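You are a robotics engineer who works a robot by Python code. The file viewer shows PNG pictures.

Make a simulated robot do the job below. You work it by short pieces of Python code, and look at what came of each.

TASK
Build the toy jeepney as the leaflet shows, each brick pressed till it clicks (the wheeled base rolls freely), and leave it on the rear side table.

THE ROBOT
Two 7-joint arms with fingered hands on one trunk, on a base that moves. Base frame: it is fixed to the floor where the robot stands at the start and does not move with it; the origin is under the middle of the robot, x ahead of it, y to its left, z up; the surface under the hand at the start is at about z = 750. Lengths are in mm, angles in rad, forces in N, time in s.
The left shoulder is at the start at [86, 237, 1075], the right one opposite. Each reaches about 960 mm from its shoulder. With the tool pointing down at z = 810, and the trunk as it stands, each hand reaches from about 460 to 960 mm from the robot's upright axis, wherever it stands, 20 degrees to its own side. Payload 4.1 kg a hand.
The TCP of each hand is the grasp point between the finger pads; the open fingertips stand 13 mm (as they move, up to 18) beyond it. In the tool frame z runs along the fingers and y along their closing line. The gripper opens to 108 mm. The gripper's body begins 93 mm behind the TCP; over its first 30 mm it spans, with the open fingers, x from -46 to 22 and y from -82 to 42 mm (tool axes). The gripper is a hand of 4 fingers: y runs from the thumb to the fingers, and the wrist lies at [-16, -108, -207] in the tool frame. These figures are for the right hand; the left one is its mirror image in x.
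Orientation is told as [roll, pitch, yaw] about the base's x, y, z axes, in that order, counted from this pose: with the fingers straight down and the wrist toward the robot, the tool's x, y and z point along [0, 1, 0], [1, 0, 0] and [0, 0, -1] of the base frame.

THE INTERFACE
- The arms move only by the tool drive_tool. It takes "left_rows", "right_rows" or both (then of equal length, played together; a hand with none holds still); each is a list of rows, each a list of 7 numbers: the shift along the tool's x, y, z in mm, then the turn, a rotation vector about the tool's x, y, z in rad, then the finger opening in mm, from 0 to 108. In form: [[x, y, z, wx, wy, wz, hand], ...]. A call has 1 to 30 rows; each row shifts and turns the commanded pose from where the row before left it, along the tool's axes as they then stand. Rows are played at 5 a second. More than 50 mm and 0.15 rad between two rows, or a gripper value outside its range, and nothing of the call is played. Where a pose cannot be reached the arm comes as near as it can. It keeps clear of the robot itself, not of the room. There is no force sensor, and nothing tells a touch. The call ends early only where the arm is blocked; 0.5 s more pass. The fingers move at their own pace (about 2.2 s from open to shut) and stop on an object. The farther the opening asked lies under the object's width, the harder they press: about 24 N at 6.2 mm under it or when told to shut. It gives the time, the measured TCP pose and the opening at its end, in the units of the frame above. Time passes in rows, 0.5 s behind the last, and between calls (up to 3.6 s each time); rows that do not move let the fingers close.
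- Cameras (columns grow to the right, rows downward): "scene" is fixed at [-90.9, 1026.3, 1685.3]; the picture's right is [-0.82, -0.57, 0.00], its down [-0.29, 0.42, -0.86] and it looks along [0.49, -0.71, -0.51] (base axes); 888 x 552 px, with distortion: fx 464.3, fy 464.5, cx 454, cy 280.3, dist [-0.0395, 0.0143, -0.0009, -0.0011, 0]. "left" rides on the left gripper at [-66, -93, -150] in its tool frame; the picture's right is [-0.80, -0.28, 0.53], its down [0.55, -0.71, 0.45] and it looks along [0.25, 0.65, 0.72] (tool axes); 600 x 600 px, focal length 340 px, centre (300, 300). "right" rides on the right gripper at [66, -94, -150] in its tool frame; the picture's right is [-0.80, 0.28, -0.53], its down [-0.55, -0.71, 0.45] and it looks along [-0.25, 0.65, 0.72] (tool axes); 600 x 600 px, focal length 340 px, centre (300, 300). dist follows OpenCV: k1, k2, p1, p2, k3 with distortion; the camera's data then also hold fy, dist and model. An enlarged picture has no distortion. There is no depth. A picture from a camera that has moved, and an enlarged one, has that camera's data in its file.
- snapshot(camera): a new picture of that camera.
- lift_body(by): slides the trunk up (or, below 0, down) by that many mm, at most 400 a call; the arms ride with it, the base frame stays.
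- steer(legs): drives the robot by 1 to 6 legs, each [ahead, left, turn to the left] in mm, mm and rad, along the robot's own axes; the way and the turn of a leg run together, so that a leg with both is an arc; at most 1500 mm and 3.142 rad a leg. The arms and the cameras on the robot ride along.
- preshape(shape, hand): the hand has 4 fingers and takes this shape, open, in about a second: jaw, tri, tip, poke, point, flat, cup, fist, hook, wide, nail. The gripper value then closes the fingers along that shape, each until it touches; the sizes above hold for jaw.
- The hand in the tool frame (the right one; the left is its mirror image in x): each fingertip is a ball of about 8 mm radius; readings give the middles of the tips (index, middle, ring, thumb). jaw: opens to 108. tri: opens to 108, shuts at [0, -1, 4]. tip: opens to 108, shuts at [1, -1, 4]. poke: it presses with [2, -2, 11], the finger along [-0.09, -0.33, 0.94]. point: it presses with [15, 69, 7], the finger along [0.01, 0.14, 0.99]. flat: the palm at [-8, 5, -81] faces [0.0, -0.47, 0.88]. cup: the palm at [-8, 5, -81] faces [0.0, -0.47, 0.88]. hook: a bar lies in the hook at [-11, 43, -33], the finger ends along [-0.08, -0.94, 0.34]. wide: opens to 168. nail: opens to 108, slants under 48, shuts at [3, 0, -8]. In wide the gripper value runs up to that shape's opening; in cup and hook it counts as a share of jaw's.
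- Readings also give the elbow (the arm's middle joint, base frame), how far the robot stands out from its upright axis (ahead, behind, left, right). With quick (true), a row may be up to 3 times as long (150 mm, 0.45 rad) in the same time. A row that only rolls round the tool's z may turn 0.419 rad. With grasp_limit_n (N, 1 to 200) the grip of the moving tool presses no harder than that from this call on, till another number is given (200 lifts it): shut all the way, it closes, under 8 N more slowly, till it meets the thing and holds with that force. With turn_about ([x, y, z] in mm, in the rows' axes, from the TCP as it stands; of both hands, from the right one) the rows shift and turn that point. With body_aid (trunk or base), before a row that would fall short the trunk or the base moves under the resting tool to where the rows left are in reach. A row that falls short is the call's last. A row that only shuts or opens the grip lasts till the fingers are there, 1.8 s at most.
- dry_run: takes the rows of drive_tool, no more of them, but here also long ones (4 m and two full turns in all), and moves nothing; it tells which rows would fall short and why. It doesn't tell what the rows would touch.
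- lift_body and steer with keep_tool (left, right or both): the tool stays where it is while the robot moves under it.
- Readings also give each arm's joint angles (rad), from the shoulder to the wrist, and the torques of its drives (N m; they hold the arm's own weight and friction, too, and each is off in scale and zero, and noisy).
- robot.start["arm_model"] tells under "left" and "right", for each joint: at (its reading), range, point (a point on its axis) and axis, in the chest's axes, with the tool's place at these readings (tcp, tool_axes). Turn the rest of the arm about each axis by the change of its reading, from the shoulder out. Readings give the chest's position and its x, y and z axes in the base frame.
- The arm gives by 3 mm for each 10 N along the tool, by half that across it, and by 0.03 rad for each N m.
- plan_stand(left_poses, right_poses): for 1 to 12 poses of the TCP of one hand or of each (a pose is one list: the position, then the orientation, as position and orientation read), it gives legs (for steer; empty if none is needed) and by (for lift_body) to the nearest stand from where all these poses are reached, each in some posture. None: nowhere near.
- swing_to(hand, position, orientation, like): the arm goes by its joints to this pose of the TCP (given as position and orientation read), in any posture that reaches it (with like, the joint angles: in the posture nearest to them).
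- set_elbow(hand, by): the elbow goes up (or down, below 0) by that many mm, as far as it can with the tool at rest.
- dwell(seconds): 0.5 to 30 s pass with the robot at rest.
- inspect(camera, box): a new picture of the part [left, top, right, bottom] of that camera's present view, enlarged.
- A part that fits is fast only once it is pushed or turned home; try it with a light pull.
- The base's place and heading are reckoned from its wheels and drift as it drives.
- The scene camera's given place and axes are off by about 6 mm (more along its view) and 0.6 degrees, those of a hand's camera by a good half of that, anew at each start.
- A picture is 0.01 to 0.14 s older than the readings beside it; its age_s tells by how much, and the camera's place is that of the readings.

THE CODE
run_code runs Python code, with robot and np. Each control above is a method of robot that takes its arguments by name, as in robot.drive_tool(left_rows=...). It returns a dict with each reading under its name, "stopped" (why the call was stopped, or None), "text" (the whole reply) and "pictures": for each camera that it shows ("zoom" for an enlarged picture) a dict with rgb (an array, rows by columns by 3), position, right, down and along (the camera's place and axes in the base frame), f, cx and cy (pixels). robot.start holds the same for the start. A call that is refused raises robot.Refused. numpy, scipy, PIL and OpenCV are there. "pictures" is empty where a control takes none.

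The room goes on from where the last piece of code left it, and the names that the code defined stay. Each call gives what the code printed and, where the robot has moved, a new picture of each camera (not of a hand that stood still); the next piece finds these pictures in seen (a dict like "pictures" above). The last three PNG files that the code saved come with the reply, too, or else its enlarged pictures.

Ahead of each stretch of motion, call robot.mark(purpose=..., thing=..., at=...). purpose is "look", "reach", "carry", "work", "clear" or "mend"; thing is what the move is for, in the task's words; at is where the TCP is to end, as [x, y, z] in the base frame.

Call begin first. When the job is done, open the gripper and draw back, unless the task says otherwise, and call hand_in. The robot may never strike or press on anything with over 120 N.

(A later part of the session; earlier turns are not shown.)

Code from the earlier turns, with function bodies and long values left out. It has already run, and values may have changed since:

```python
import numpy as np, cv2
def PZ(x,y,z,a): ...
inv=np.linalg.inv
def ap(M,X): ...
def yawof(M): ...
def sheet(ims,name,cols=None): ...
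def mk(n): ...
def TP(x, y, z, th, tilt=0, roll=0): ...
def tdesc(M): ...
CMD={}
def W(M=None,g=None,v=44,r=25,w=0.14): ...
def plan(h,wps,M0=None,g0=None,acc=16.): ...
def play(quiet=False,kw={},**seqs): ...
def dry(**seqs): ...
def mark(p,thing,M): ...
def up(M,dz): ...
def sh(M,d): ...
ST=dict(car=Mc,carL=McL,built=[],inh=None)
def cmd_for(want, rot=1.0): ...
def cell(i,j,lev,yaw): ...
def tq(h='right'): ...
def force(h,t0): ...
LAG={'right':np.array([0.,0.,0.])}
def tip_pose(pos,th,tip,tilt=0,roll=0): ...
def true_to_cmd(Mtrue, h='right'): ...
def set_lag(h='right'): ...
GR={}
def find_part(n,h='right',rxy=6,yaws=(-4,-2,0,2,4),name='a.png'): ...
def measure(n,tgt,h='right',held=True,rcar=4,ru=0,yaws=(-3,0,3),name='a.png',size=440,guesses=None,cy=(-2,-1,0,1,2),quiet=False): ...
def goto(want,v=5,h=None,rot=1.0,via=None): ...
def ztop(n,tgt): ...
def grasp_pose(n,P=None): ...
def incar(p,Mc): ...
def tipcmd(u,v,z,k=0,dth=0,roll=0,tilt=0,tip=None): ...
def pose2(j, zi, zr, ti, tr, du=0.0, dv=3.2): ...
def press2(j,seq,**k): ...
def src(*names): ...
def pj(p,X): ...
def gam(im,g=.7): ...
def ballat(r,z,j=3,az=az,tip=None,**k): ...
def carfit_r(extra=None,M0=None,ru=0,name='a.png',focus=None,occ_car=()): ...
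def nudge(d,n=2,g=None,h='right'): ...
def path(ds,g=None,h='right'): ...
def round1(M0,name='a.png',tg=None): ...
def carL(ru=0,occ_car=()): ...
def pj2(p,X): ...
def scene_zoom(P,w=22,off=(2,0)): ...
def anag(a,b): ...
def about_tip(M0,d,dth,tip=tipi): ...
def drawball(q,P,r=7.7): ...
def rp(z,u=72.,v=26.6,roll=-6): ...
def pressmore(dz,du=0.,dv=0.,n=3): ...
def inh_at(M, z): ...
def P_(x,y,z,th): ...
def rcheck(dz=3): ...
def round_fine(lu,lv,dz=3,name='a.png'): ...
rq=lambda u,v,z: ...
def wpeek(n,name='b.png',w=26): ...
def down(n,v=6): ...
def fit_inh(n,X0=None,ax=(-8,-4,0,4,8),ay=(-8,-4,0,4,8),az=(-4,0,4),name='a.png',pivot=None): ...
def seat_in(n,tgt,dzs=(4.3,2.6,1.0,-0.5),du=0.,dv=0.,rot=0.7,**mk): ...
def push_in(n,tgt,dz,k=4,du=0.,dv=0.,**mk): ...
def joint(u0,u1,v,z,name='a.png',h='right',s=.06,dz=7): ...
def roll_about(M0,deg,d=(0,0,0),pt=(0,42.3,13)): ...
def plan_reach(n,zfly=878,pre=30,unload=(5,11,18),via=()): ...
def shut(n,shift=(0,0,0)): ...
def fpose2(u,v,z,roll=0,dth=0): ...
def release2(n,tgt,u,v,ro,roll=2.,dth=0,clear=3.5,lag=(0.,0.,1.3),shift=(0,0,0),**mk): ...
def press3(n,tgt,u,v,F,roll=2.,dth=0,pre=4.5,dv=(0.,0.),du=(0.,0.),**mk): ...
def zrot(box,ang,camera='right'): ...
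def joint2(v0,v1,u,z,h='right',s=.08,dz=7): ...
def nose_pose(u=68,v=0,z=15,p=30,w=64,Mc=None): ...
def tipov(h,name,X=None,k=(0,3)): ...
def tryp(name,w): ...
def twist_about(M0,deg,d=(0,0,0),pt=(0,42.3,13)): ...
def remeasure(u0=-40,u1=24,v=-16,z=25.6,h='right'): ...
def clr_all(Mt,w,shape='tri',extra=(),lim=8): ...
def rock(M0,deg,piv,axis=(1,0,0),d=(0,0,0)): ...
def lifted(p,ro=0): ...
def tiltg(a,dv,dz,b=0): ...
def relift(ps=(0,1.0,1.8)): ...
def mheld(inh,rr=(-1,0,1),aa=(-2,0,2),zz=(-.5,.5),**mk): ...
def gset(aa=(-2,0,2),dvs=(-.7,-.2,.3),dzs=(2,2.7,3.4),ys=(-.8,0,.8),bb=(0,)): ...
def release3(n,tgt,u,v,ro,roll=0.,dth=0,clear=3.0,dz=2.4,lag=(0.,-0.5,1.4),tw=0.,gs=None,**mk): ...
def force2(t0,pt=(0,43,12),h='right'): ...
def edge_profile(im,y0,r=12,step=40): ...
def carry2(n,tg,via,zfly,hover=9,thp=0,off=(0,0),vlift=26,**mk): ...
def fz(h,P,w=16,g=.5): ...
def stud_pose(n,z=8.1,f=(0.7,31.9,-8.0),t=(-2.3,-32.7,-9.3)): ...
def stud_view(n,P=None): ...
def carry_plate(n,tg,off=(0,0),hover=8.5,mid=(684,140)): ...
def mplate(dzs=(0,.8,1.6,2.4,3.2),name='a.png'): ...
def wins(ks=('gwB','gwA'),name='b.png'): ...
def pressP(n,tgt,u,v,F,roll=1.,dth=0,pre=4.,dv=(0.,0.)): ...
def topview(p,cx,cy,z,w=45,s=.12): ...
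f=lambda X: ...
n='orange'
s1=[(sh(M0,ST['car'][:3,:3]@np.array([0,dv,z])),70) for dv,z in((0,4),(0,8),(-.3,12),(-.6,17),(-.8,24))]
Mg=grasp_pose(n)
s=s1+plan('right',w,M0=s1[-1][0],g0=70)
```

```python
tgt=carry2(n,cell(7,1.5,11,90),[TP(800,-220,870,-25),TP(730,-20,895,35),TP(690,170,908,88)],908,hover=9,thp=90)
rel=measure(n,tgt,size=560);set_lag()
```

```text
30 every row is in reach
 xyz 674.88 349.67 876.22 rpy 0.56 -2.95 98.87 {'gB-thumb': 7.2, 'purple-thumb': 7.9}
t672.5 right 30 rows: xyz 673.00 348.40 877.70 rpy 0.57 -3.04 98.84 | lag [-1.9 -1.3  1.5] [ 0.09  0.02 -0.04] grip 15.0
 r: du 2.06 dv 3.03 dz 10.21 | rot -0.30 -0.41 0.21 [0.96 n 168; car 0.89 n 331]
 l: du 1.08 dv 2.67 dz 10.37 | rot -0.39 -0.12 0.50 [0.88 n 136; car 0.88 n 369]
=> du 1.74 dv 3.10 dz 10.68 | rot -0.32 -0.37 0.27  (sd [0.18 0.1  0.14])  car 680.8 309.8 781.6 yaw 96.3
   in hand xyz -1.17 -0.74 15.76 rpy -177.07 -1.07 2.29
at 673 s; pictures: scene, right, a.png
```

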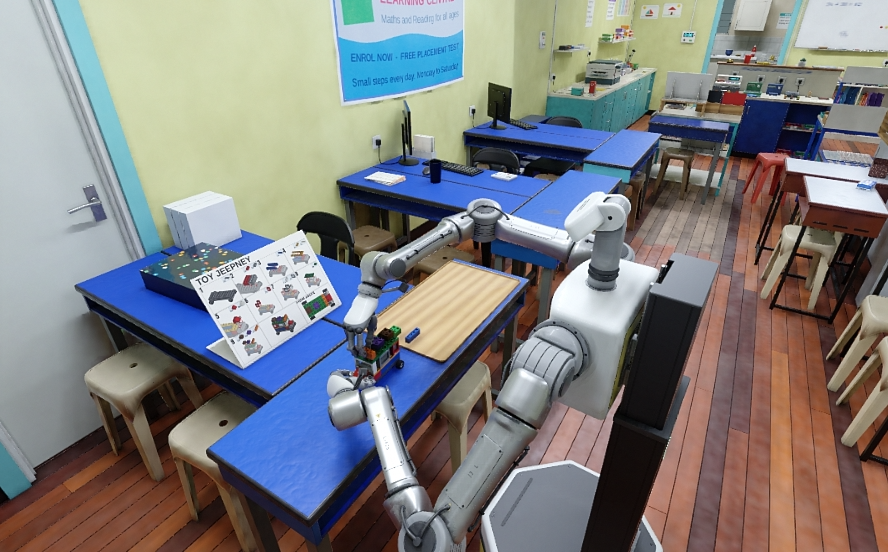

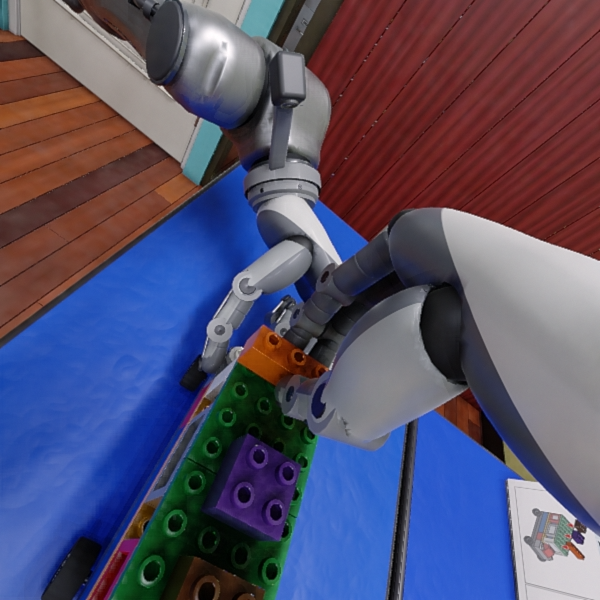

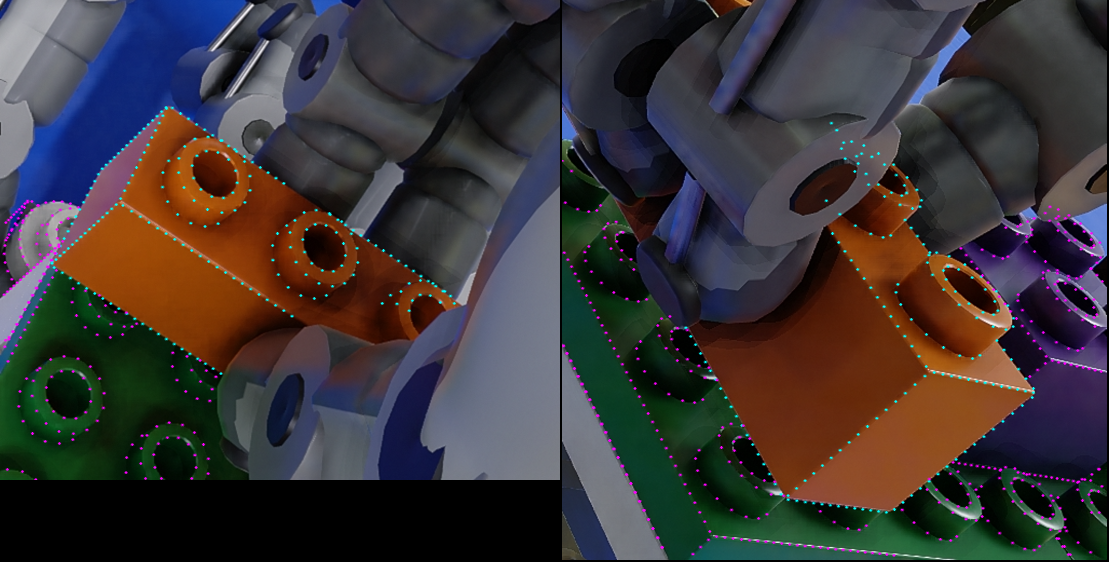

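```python
from PIL import Image
r1=robot.inspect(camera='scene',box=[215,305,305,372]);Image.fromarray(r1['pictures']['zoom']['rgb']).save('a.png')
r2=robot.inspect(camera='scene',box=[262,280,345,342]);Image.fromarray(r2['pictures']['zoom']['rgb']).save('b.png')
r3=robot.inspect(camera='right',box=[500,470,600,600]);Image.fromarray(r3['pictures']['zoom']['rgb']).save('c.png')
```

```text
at 673 s; pictures: a.png, b.png, c.png
```

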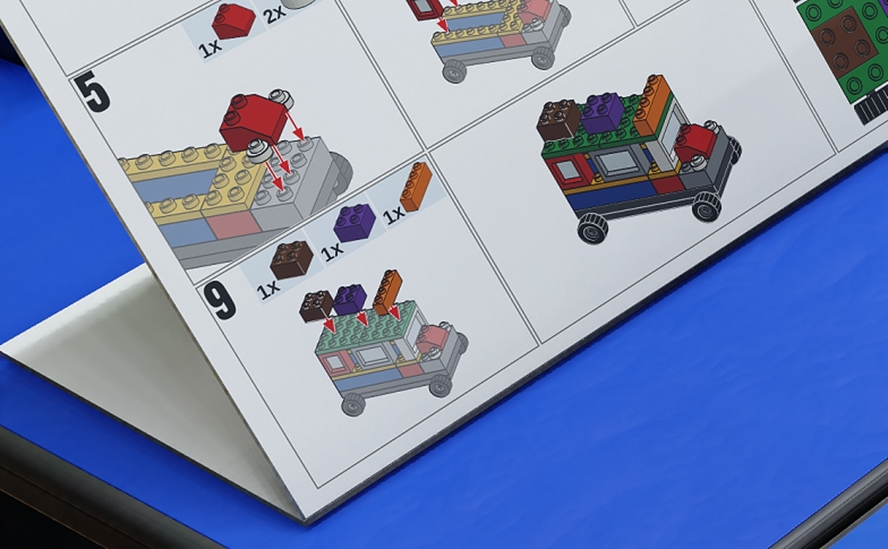

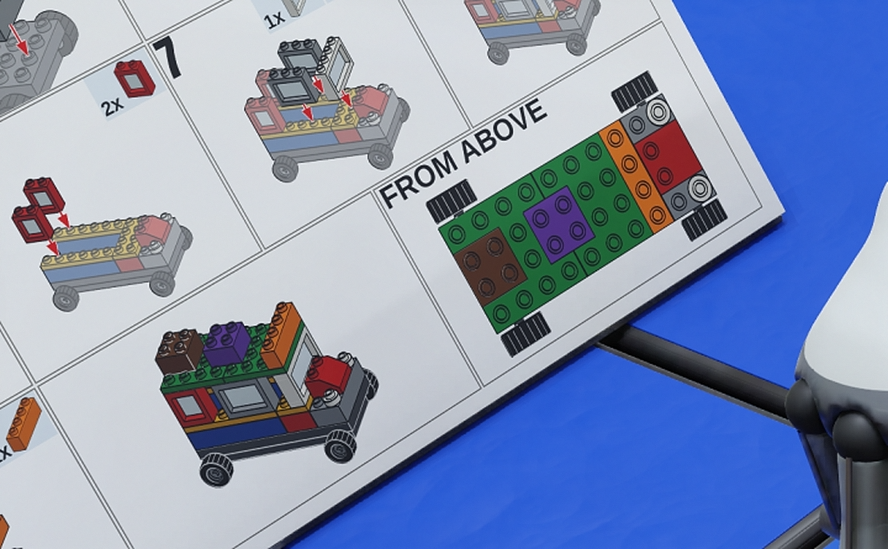

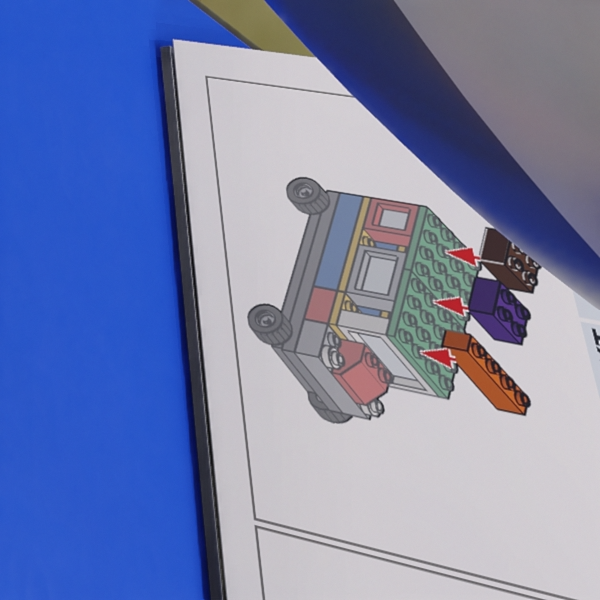

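```python
mark('carry',GR[n]['name'],cmd_for(sh(tgt,(0,0,5.1))))
goto(sh(tgt,(-0.1,-0.3,5.1)),v=4,rot=.8)
rel=measure(n,tgt,size=560);set_lag()
```

```text
t673.5 right 2 rows: xyz 674.90 346.60 872.00 rpy 0.46 -2.58 98.78 | lag [-3.6 -1.7  1.3] [-0.03 -0.38  0.12] grip 15.0
 r: du 0.39 dv -0.60 dz 4.13 | rot -0.42 0.05 0.21 [0.95 n 168; car 0.90 n 318]
 l: du -0.55 dv -0.92 dz 4.24 | rot -0.52 0.41 0.43 [0.90 n 138; car 0.87 n 417]
=> du 0.09 dv -0.52 dz 4.56 | rot -0.44 0.14 0.26  (sd [0.17 0.09 0.14])  car 681.8 309.9 781.6 yaw 96.3
   in hand xyz -1.15 -0.76 15.78 rpy -177.06 -1.04 2.30
at 674 s; pictures: scene, right, a.png
```

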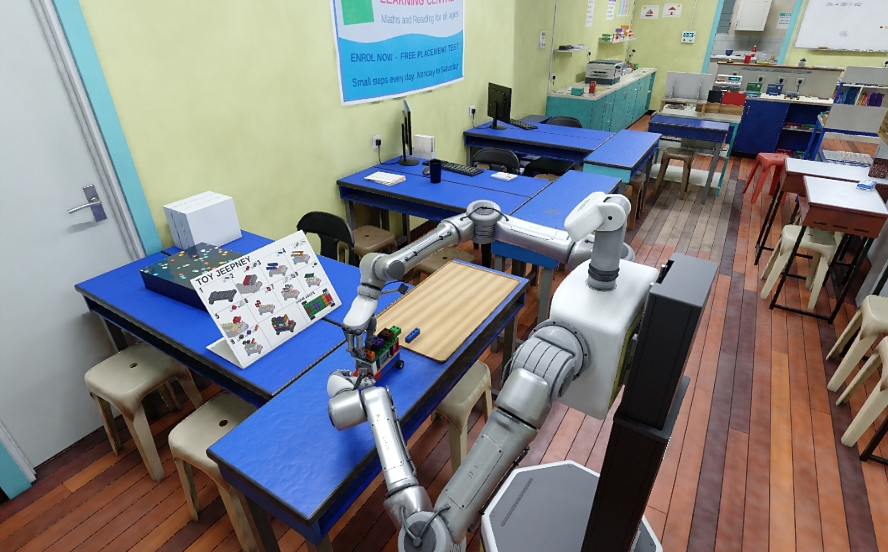

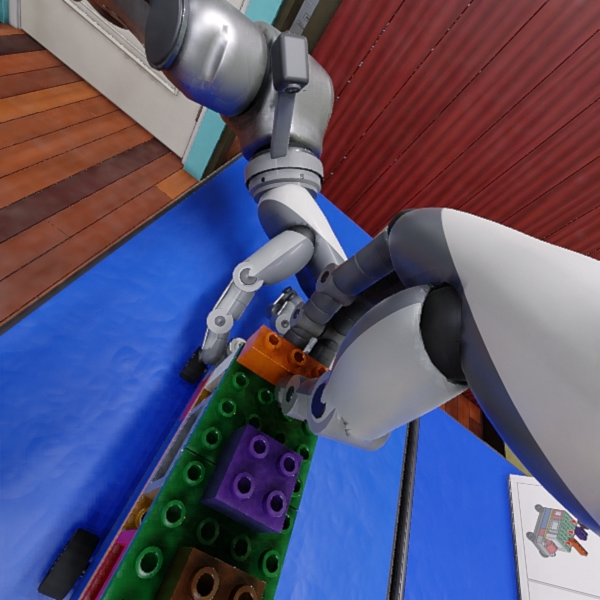

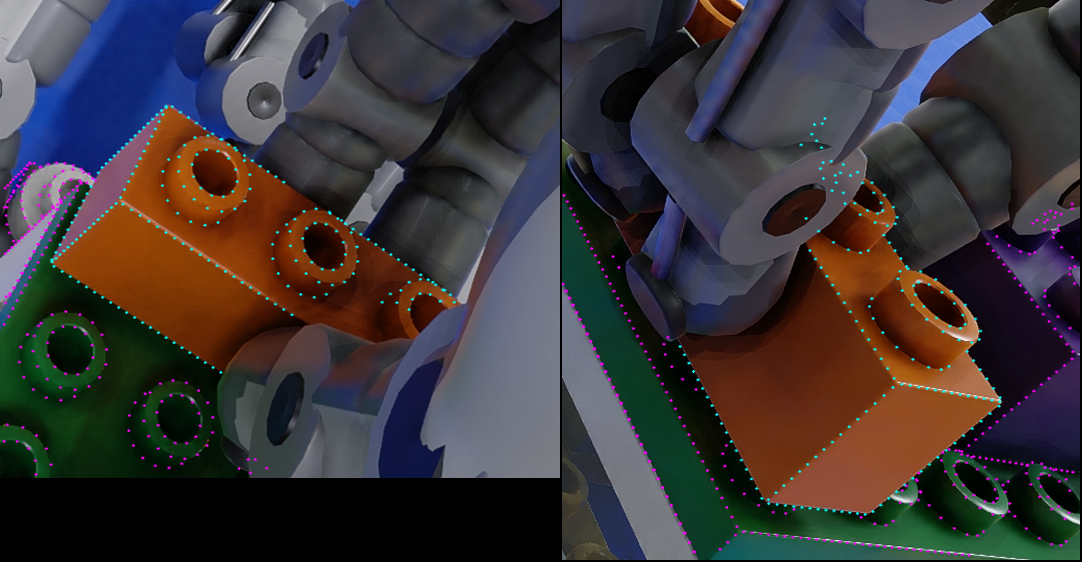

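```python
ST['t0']=tq().copy()
mark('work',GR[n]['name'],sh(CMD['right'],(0,0,-5)))
path([np.array(e) for e in [(0,.7,-1.2),(0,.3,-1.3),(0,0,-1.3),(0,0,-1.2)]])
print(force('right',ST['t0']))
rel=measure(n,tgt,size=560)
```

```text
t674.9 right 4 rows: xyz 674.20 346.50 869.60 rpy 0.34 -2.64 98.78 | lag [-3.3 -1.6  3.9] [ 0.05 -0.48  0.11] grip 14.9
[-0.8 -1.   5.8]
 r: du 0.42 dv 0.05 dz 2.99 | rot -0.47 -0.38 0.10 [0.97 n 171; car 0.87 n 353]
 l: du -0.50 dv -0.40 dz 2.77 | rot -0.45 0.03 0.41 [0.87 n 140; car 0.87 n 412]
=> du 0.27 dv 0.08 dz 3.19 | rot -0.42 -0.26 0.20  (sd [0.17 0.09 0.13])  car 679.7 308.7 781.4 yaw 96.1
   in hand xyz -1.24 -0.74 15.49 rpy -177.35 -0.93 2.37
at 675 s; pictures: scene, a.png
```

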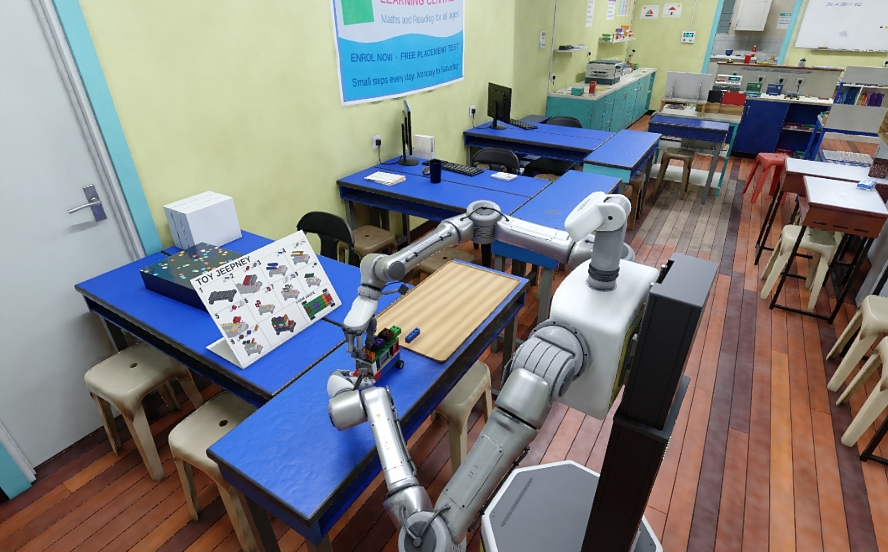

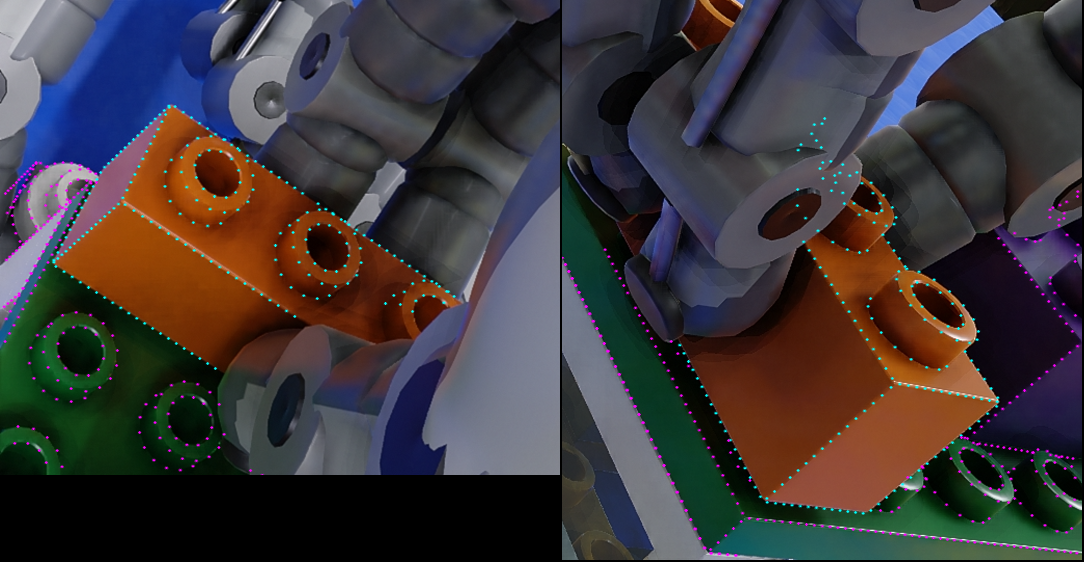

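```python
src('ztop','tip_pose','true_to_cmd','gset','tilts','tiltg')
print(ztop(n,tgt))
LAG0=LAG['right'].copy();LAG['right']=np.zeros(3)
for roll in (0,2,4):
    A=fpose2(37.6,0,ztop(n,tgt),roll,90);R_=inv(ST['Mc'])@A
    print(roll,tdesc(A),np.round(ap(R_,np.array([[9,42.3,4.2],[-10,42.3,4.2],[-4,-43,2.8]])),1).tolist(),clr_all(A,70))
LAG['right']=np.array([-2.,-1.2,1.4]);A=fpose2(37.6,0,ztop(n,tgt)+6,3,90);B=fpose2(36.4,0,ztop(n,tgt)-14,3,90)
print(dry(right=[(up(CMD['right'],20),26),(A,70),(B,70)]));LAG['right']=LAG0
```

```text
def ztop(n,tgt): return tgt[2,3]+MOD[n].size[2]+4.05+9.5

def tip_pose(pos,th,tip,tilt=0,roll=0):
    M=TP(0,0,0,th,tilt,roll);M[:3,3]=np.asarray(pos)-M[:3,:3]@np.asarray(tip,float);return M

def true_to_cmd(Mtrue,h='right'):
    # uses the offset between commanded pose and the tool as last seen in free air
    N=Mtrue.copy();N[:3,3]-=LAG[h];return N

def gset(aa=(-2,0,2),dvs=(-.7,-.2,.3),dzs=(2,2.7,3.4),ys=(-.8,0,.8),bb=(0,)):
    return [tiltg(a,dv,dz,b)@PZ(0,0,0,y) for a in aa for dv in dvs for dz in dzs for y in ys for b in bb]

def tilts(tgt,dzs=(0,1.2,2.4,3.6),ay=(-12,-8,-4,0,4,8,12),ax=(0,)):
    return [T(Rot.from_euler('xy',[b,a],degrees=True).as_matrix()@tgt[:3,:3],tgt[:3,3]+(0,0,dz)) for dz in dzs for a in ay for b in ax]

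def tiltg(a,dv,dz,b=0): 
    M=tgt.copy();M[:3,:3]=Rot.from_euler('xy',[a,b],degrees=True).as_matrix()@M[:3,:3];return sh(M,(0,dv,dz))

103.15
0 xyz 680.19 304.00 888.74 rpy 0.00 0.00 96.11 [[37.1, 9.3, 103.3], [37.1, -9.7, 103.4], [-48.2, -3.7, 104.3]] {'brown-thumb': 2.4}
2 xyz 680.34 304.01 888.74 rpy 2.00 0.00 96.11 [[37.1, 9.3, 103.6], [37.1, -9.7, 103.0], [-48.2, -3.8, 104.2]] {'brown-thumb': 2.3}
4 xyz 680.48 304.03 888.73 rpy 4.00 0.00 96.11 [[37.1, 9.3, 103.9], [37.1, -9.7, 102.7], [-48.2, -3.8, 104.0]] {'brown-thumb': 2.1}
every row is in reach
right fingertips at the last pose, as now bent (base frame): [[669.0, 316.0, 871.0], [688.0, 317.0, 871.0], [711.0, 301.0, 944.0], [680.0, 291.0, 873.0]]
at 675 s; pictures: scene
```

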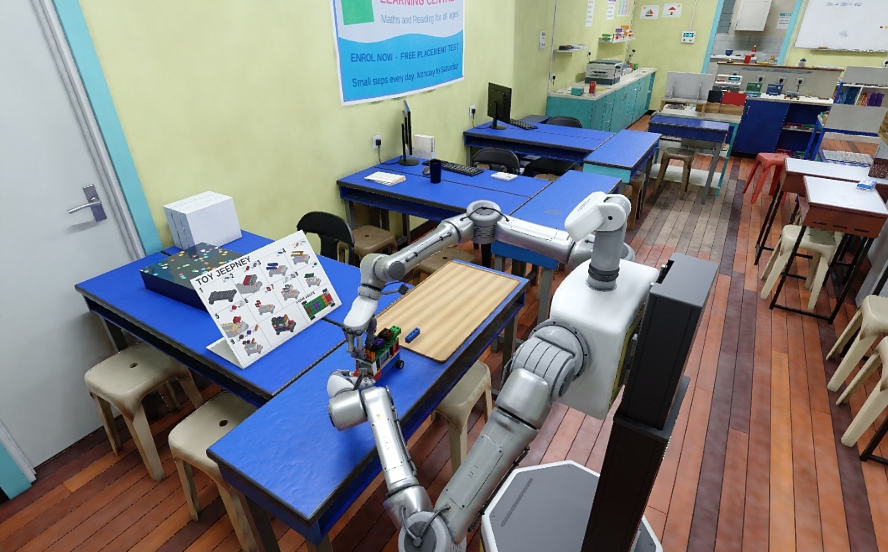

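```python
FT=[0.]
def fpose2(u,v,z,roll=0,dth=0):
    Mc=ST['Mc'];Mf=PZ(*Mc[:3,3],yawof(Mc))
    return true_to_cmd(tip_pose(ap(Mf,[u,v,z]),yawof(Mc)-90+dth,(0,42.3,4.2),FT[0],roll))
LAG0=LAG['right'].copy();LAG['right']=np.zeros(3)
for t_ in (-4,4):
    FT[0]=t_;A=fpose2(37.6,0,ztop(n,tgt),1,90);R_=inv(ST['Mc'])@A
    print(t_,tdesc(A),np.round(ap(R_,np.array([[9,42.3,4.2],[-10,42.3,4.2],[-4,-43,2.8]])),1).tolist(),clr_all(A,70,lim=12))
LAG['right']=LAG0;print(tdesc(CMD['right']))
```

```text
-4 xyz 680.29 303.82 885.78 rpy 1.00 -4.00 96.11 [[37.1, 9.3, 103.5], [37.1, -9.7, 103.2], [-48.1, -3.8, 98.3]] {'purple-thumb': 9.7, 'brown-thumb': -2.8}
4 xyz 680.22 304.40 891.68 rpy 1.00 4.00 96.11 [[37.1, 9.3, 103.5], [37.1, -9.7, 103.2], [-48.0, -3.7, 110.2]] {'brown-thumb': 8.1}
xyz 677.54 348.14 865.66 rpy 0.83 -2.66 98.64
at 675 s; pictures: none, as the robot has not moved
```

```python
FT[0]=4.
rel=release3(n,tgt,37.6,0,26,roll=1.,dth=90,clear=3.0,dz=3.0,lag=(-2.0,-1.0,1.4),gs=[tiltg(a,0,dz,b) for a in(-2,0,2) for b in(-8,-4,0,4,8) for dz in (2.2,3,3.8)])
```

```text
t678.1 right 11 rows: xyz 679.40 304.80 897.90 rpy 1.20 3.72 96.31 | lag [-2.8 -0.6  1.6] [0.25 0.23 0.19] grip 67.7
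 r: du 0.41 dv 0.08 dz 2.97 | rot -0.39 -0.60 0.15 [0.97 n 232; car 0.81 n 408]
 l: du -0.50 dv -0.39 dz 2.78 | rot -0.45 0.07 0.26 [0.94 n 273; car 0.87 n 416]
=> du 0.23 dv 0.10 dz 3.13 | rot -0.34 -0.38 0.12  (sd [0.1  0.08 0.07])  car 680.6 309.6 780.4 yaw 96.1
   tips [[38.0, 11.1, 110.2], [38.1, -6.4, 110.0], [-46.1, -3.0, 116.5]]
at 678 s; pictures: scene, right, a.png
```

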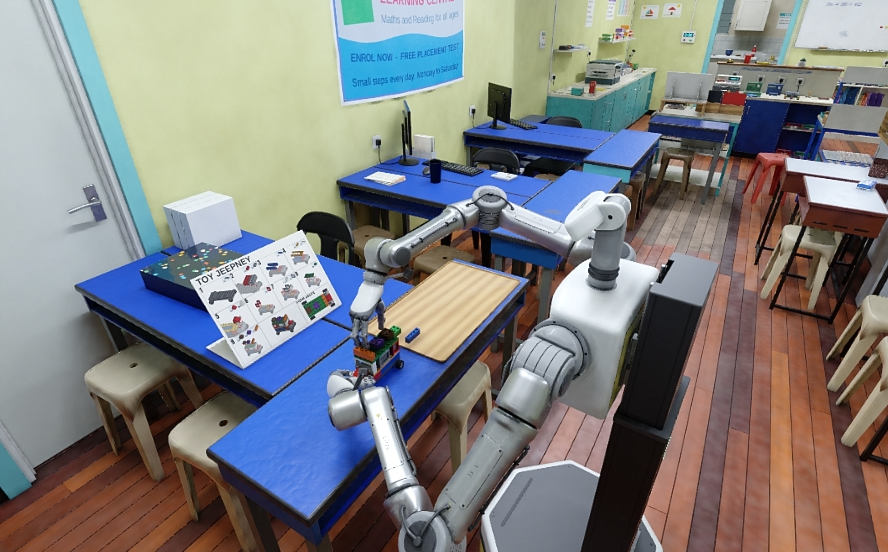

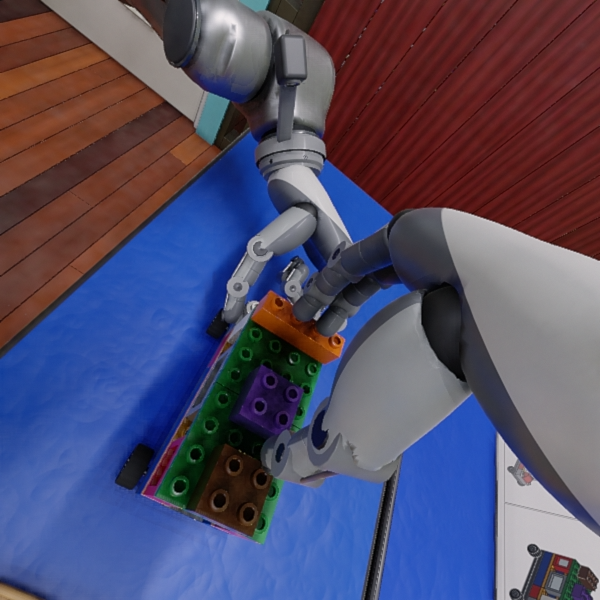

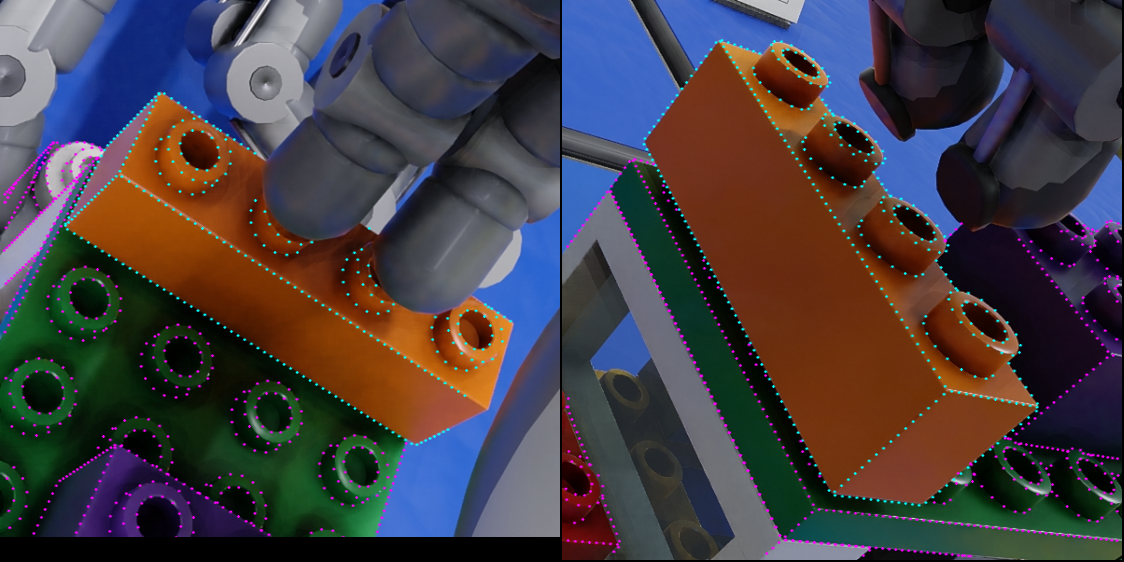

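```python
rel=press3(n,tgt,37.5,-0.8,26,roll=1.,dth=90,pre=4.5,du=(0.,-1.2))
```

```text
t680.0 right 7 rows: xyz 682.00 303.90 889.90 rpy 0.86 2.35 96.26 | lag [-2.8  0.6 12.9] [1.66 0.04 0.14] grip 70.1
   force [-1.5  2.5 24.2]
 r: du 0.49 dv 0.05 dz -0.22 | rot -0.18 -0.49 0.10 [0.96 n 226; car 0.84 n 547]
 l: du -0.69 dv -0.51 dz -0.47 | rot -0.24 0.49 0.42 [0.90 n 203; car 0.89 n 415]
=> du 0.30 dv 0.12 dz -0.09 | rot -0.04 -0.24 0.14  (sd [0.11 0.08 0.08])  car 679.6 310.2 780.2 yaw 96.2
   tips [[37.5, 8.5, 102.7], [37.6, -9.0, 102.6], [-47.7, -5.7, 106.3]]
at 680 s; pictures: scene, right, a.png
```

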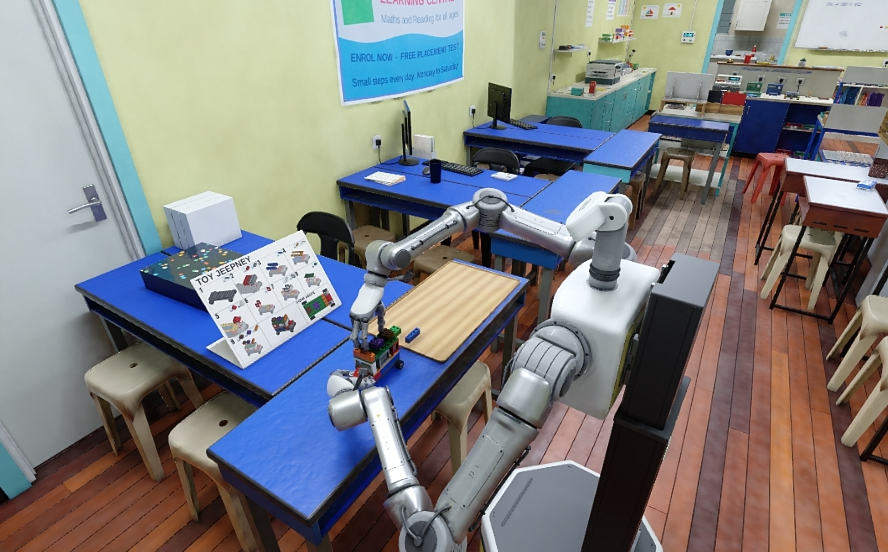

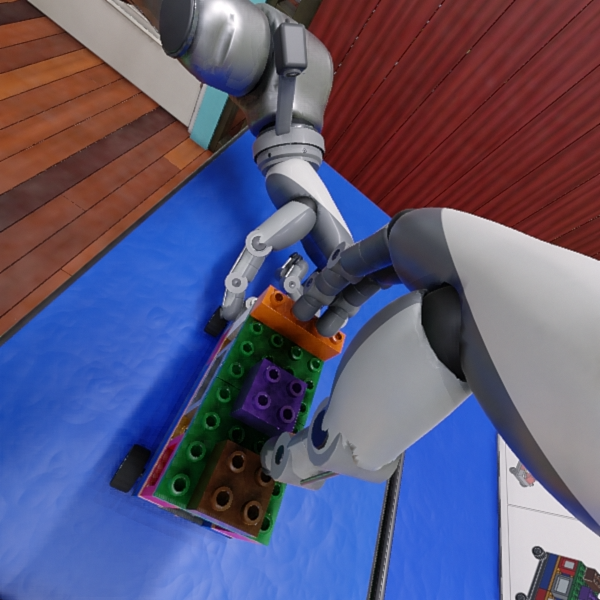

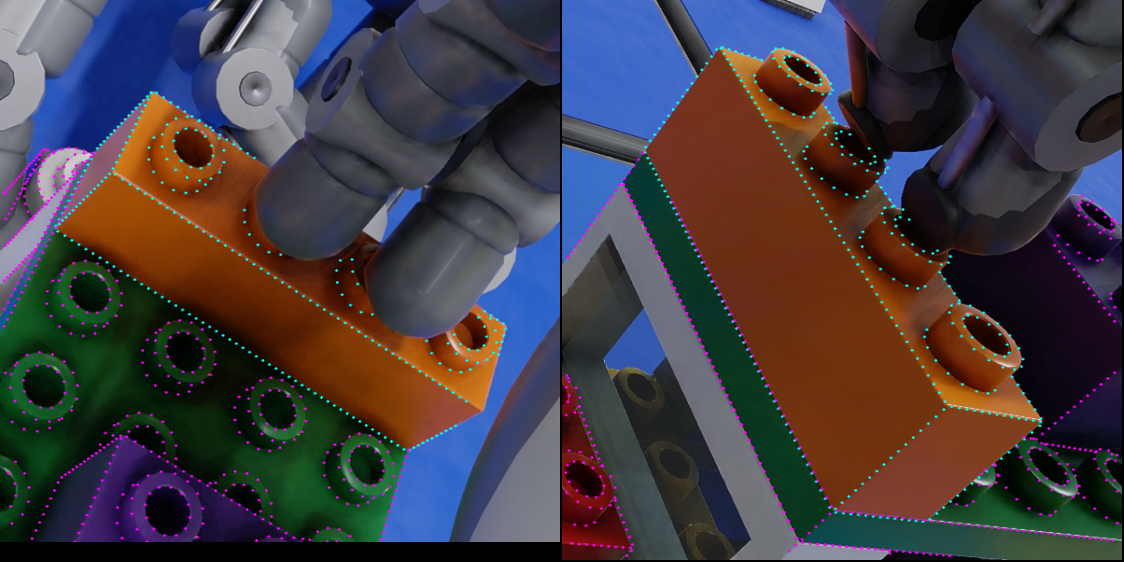

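```python
M0=CMD['right']
s1=[(sh(M0,ST['car'][:3,:3]@np.array([du,0,z])),70) for du,z in((0.2,3.5),(.5,7),(.8,10.5),(1.1,14),(1.2,19),(1.2,28))]
Mup=sh(s1[-1][0],ST['car'][:3,:3]@np.array([0,0,30.]))
s=s1+plan('right',[W(Mup,70,v=15)],M0=s1[-1][0],g0=70)
print(dry(right=s)[:30])
mark('clear',GR[n]['name'],Mup);play(right=s)
rel=measure(n,tgt,held=False,guesses=[tgt]+[tiltg(a,0,dz,b) for a in(-2,0,2) for b in(-6,-3,0,3,6) for dz in (0,1,2)],size=560)
```

```text
every row is in reach
right fi
t682.4 right 9 rows: xyz 682.60 304.40 938.90 rpy 0.97 4.30 96.43 | lag [-2.1 -0.4  3.9] [-0.29 -0.06  0.31] grip 71.0
 r: du 0.34 dv 0.06 dz -0.27 | rot -0.05 -0.17 0.12 [0.98 n 311; car 0.83 n 493]
 l: du -0.65 dv -0.47 dz -0.47 | rot -0.15 0.60 0.32 [0.94 n 208; car 0.88 n 413]
=> du 0.22 dv 0.09 dz -0.15 | rot 0.02 -0.01 0.10  (sd [0.1  0.08 0.08])  car 680.9 309.2 780.7 yaw 96.2
   tips [[38.2, 8.2, 148.3], [39.7, -9.8, 148.3], [-46.7, -6.1, 155.7]]
at 682 s; pictures: scene, right, a.png
```

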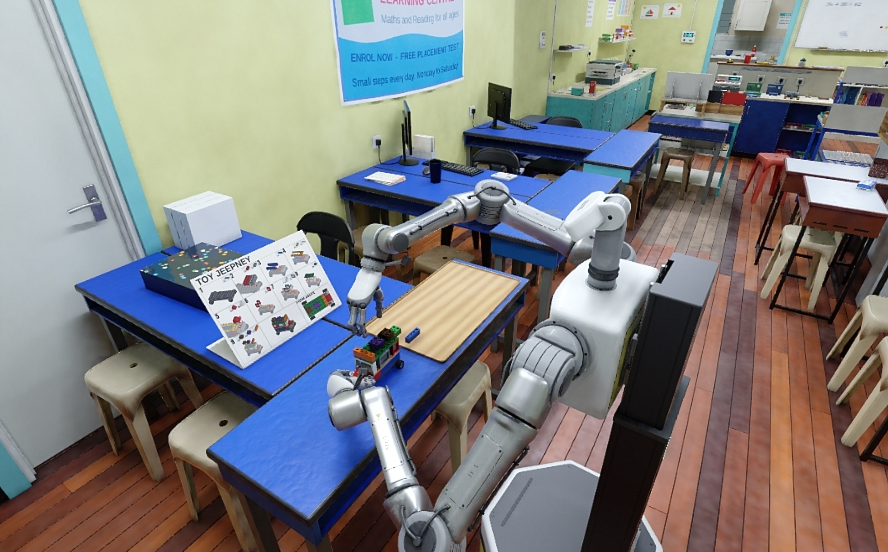

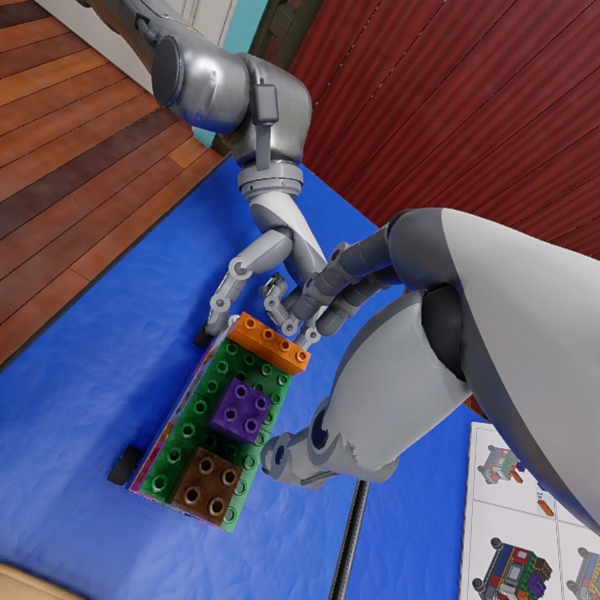

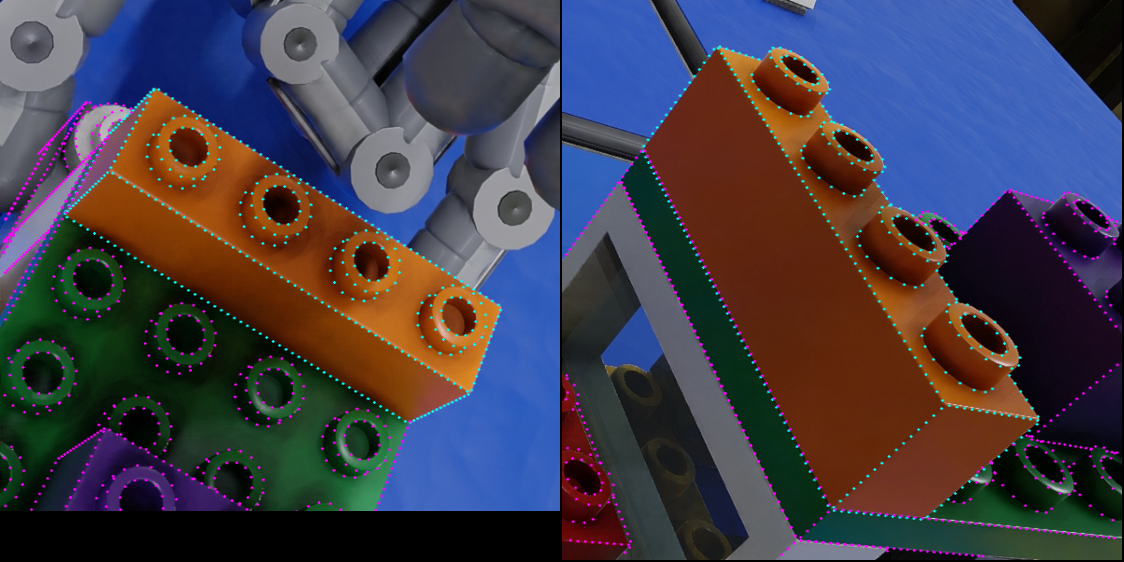

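```python
ST['built'].append((n,tgt.copy()))
r=robot.snapshot(camera='left');Image.fromarray(r['pictures']['left']['rgb']).resize((900,900),Image.LANCZOS).save('a.png')
r=robot.inspect(camera='scene',box=[335,320,425,395]);Image.fromarray(r['pictures']['zoom']['rgb']).save('b.png')
r=robot.inspect(camera='right',box=[90,295,340,545]);Image.fromarray(r['pictures']['zoom']['rgb']).save('c.png')
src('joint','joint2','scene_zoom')
```

```text
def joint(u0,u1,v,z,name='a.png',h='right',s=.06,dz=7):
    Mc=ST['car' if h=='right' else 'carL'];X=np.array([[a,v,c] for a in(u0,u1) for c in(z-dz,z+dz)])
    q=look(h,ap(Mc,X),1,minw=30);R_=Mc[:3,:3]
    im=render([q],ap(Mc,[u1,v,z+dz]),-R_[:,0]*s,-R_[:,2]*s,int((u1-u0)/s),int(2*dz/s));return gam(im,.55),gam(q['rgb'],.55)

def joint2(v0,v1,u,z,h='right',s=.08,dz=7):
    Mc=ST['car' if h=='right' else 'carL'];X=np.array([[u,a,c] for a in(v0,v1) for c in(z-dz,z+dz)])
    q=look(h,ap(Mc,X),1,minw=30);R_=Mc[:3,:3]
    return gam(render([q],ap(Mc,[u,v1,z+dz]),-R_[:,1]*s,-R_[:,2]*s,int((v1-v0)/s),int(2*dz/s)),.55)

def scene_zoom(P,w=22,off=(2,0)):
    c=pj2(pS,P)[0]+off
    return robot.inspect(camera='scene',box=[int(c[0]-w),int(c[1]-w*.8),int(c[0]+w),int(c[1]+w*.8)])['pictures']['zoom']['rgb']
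at 682 s; pictures: a.png, b.png, c.png
```

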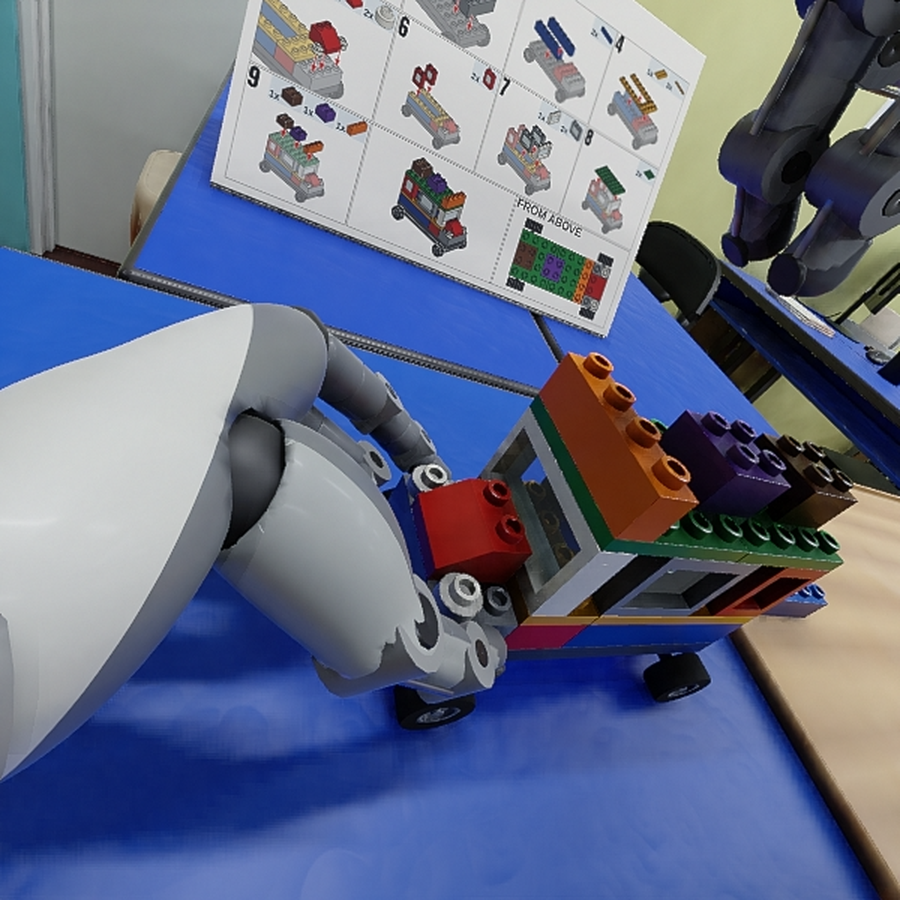

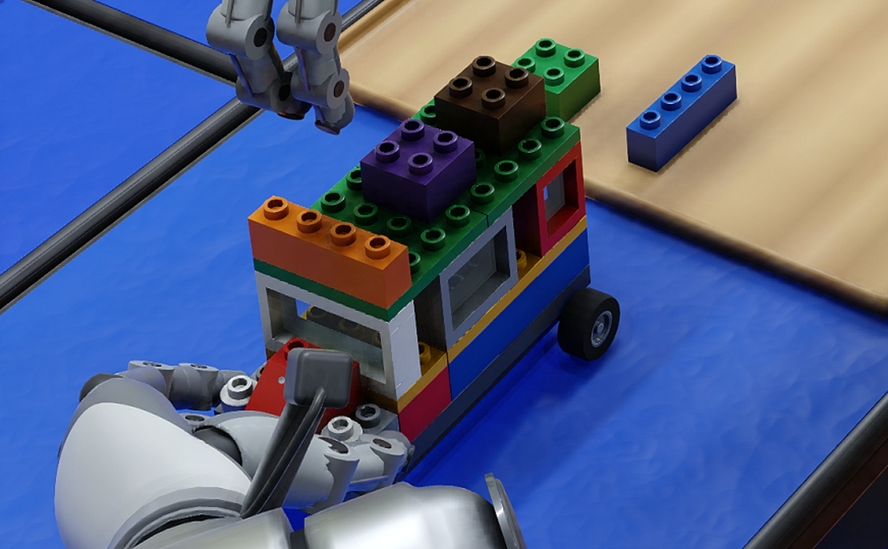

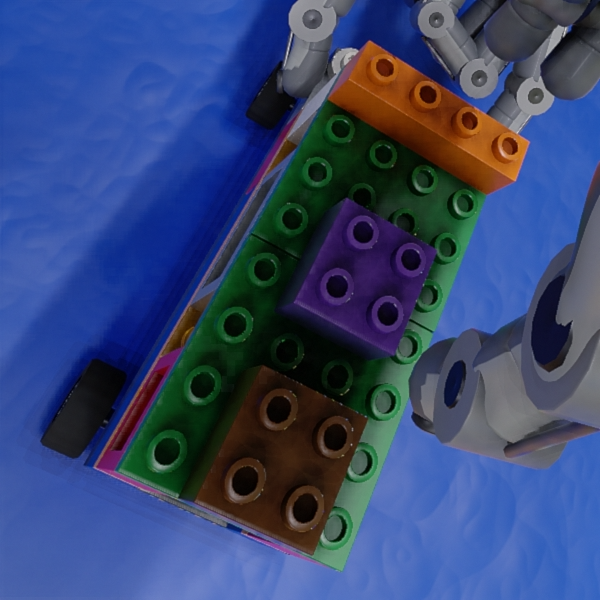

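```python
def z_(camn,box,g=.7): return gam(robot.inspect(camera=camn,box=box)['pictures']['zoom']['rgb'],g)
sheet([z_('left',[330,345,450,465]),z_('left',[445,320,575,450])],'a.png')
sheet([z_('left',[262,295,362,395]),z_('left',[275,350,375,450])],'b.png')
sheet([z_('scene',[366,333,404,371]),z_('scene',[354,348,392,386])],'c.png')
```

```text
at 682 s; pictures: a.png, b.png, c.png
```

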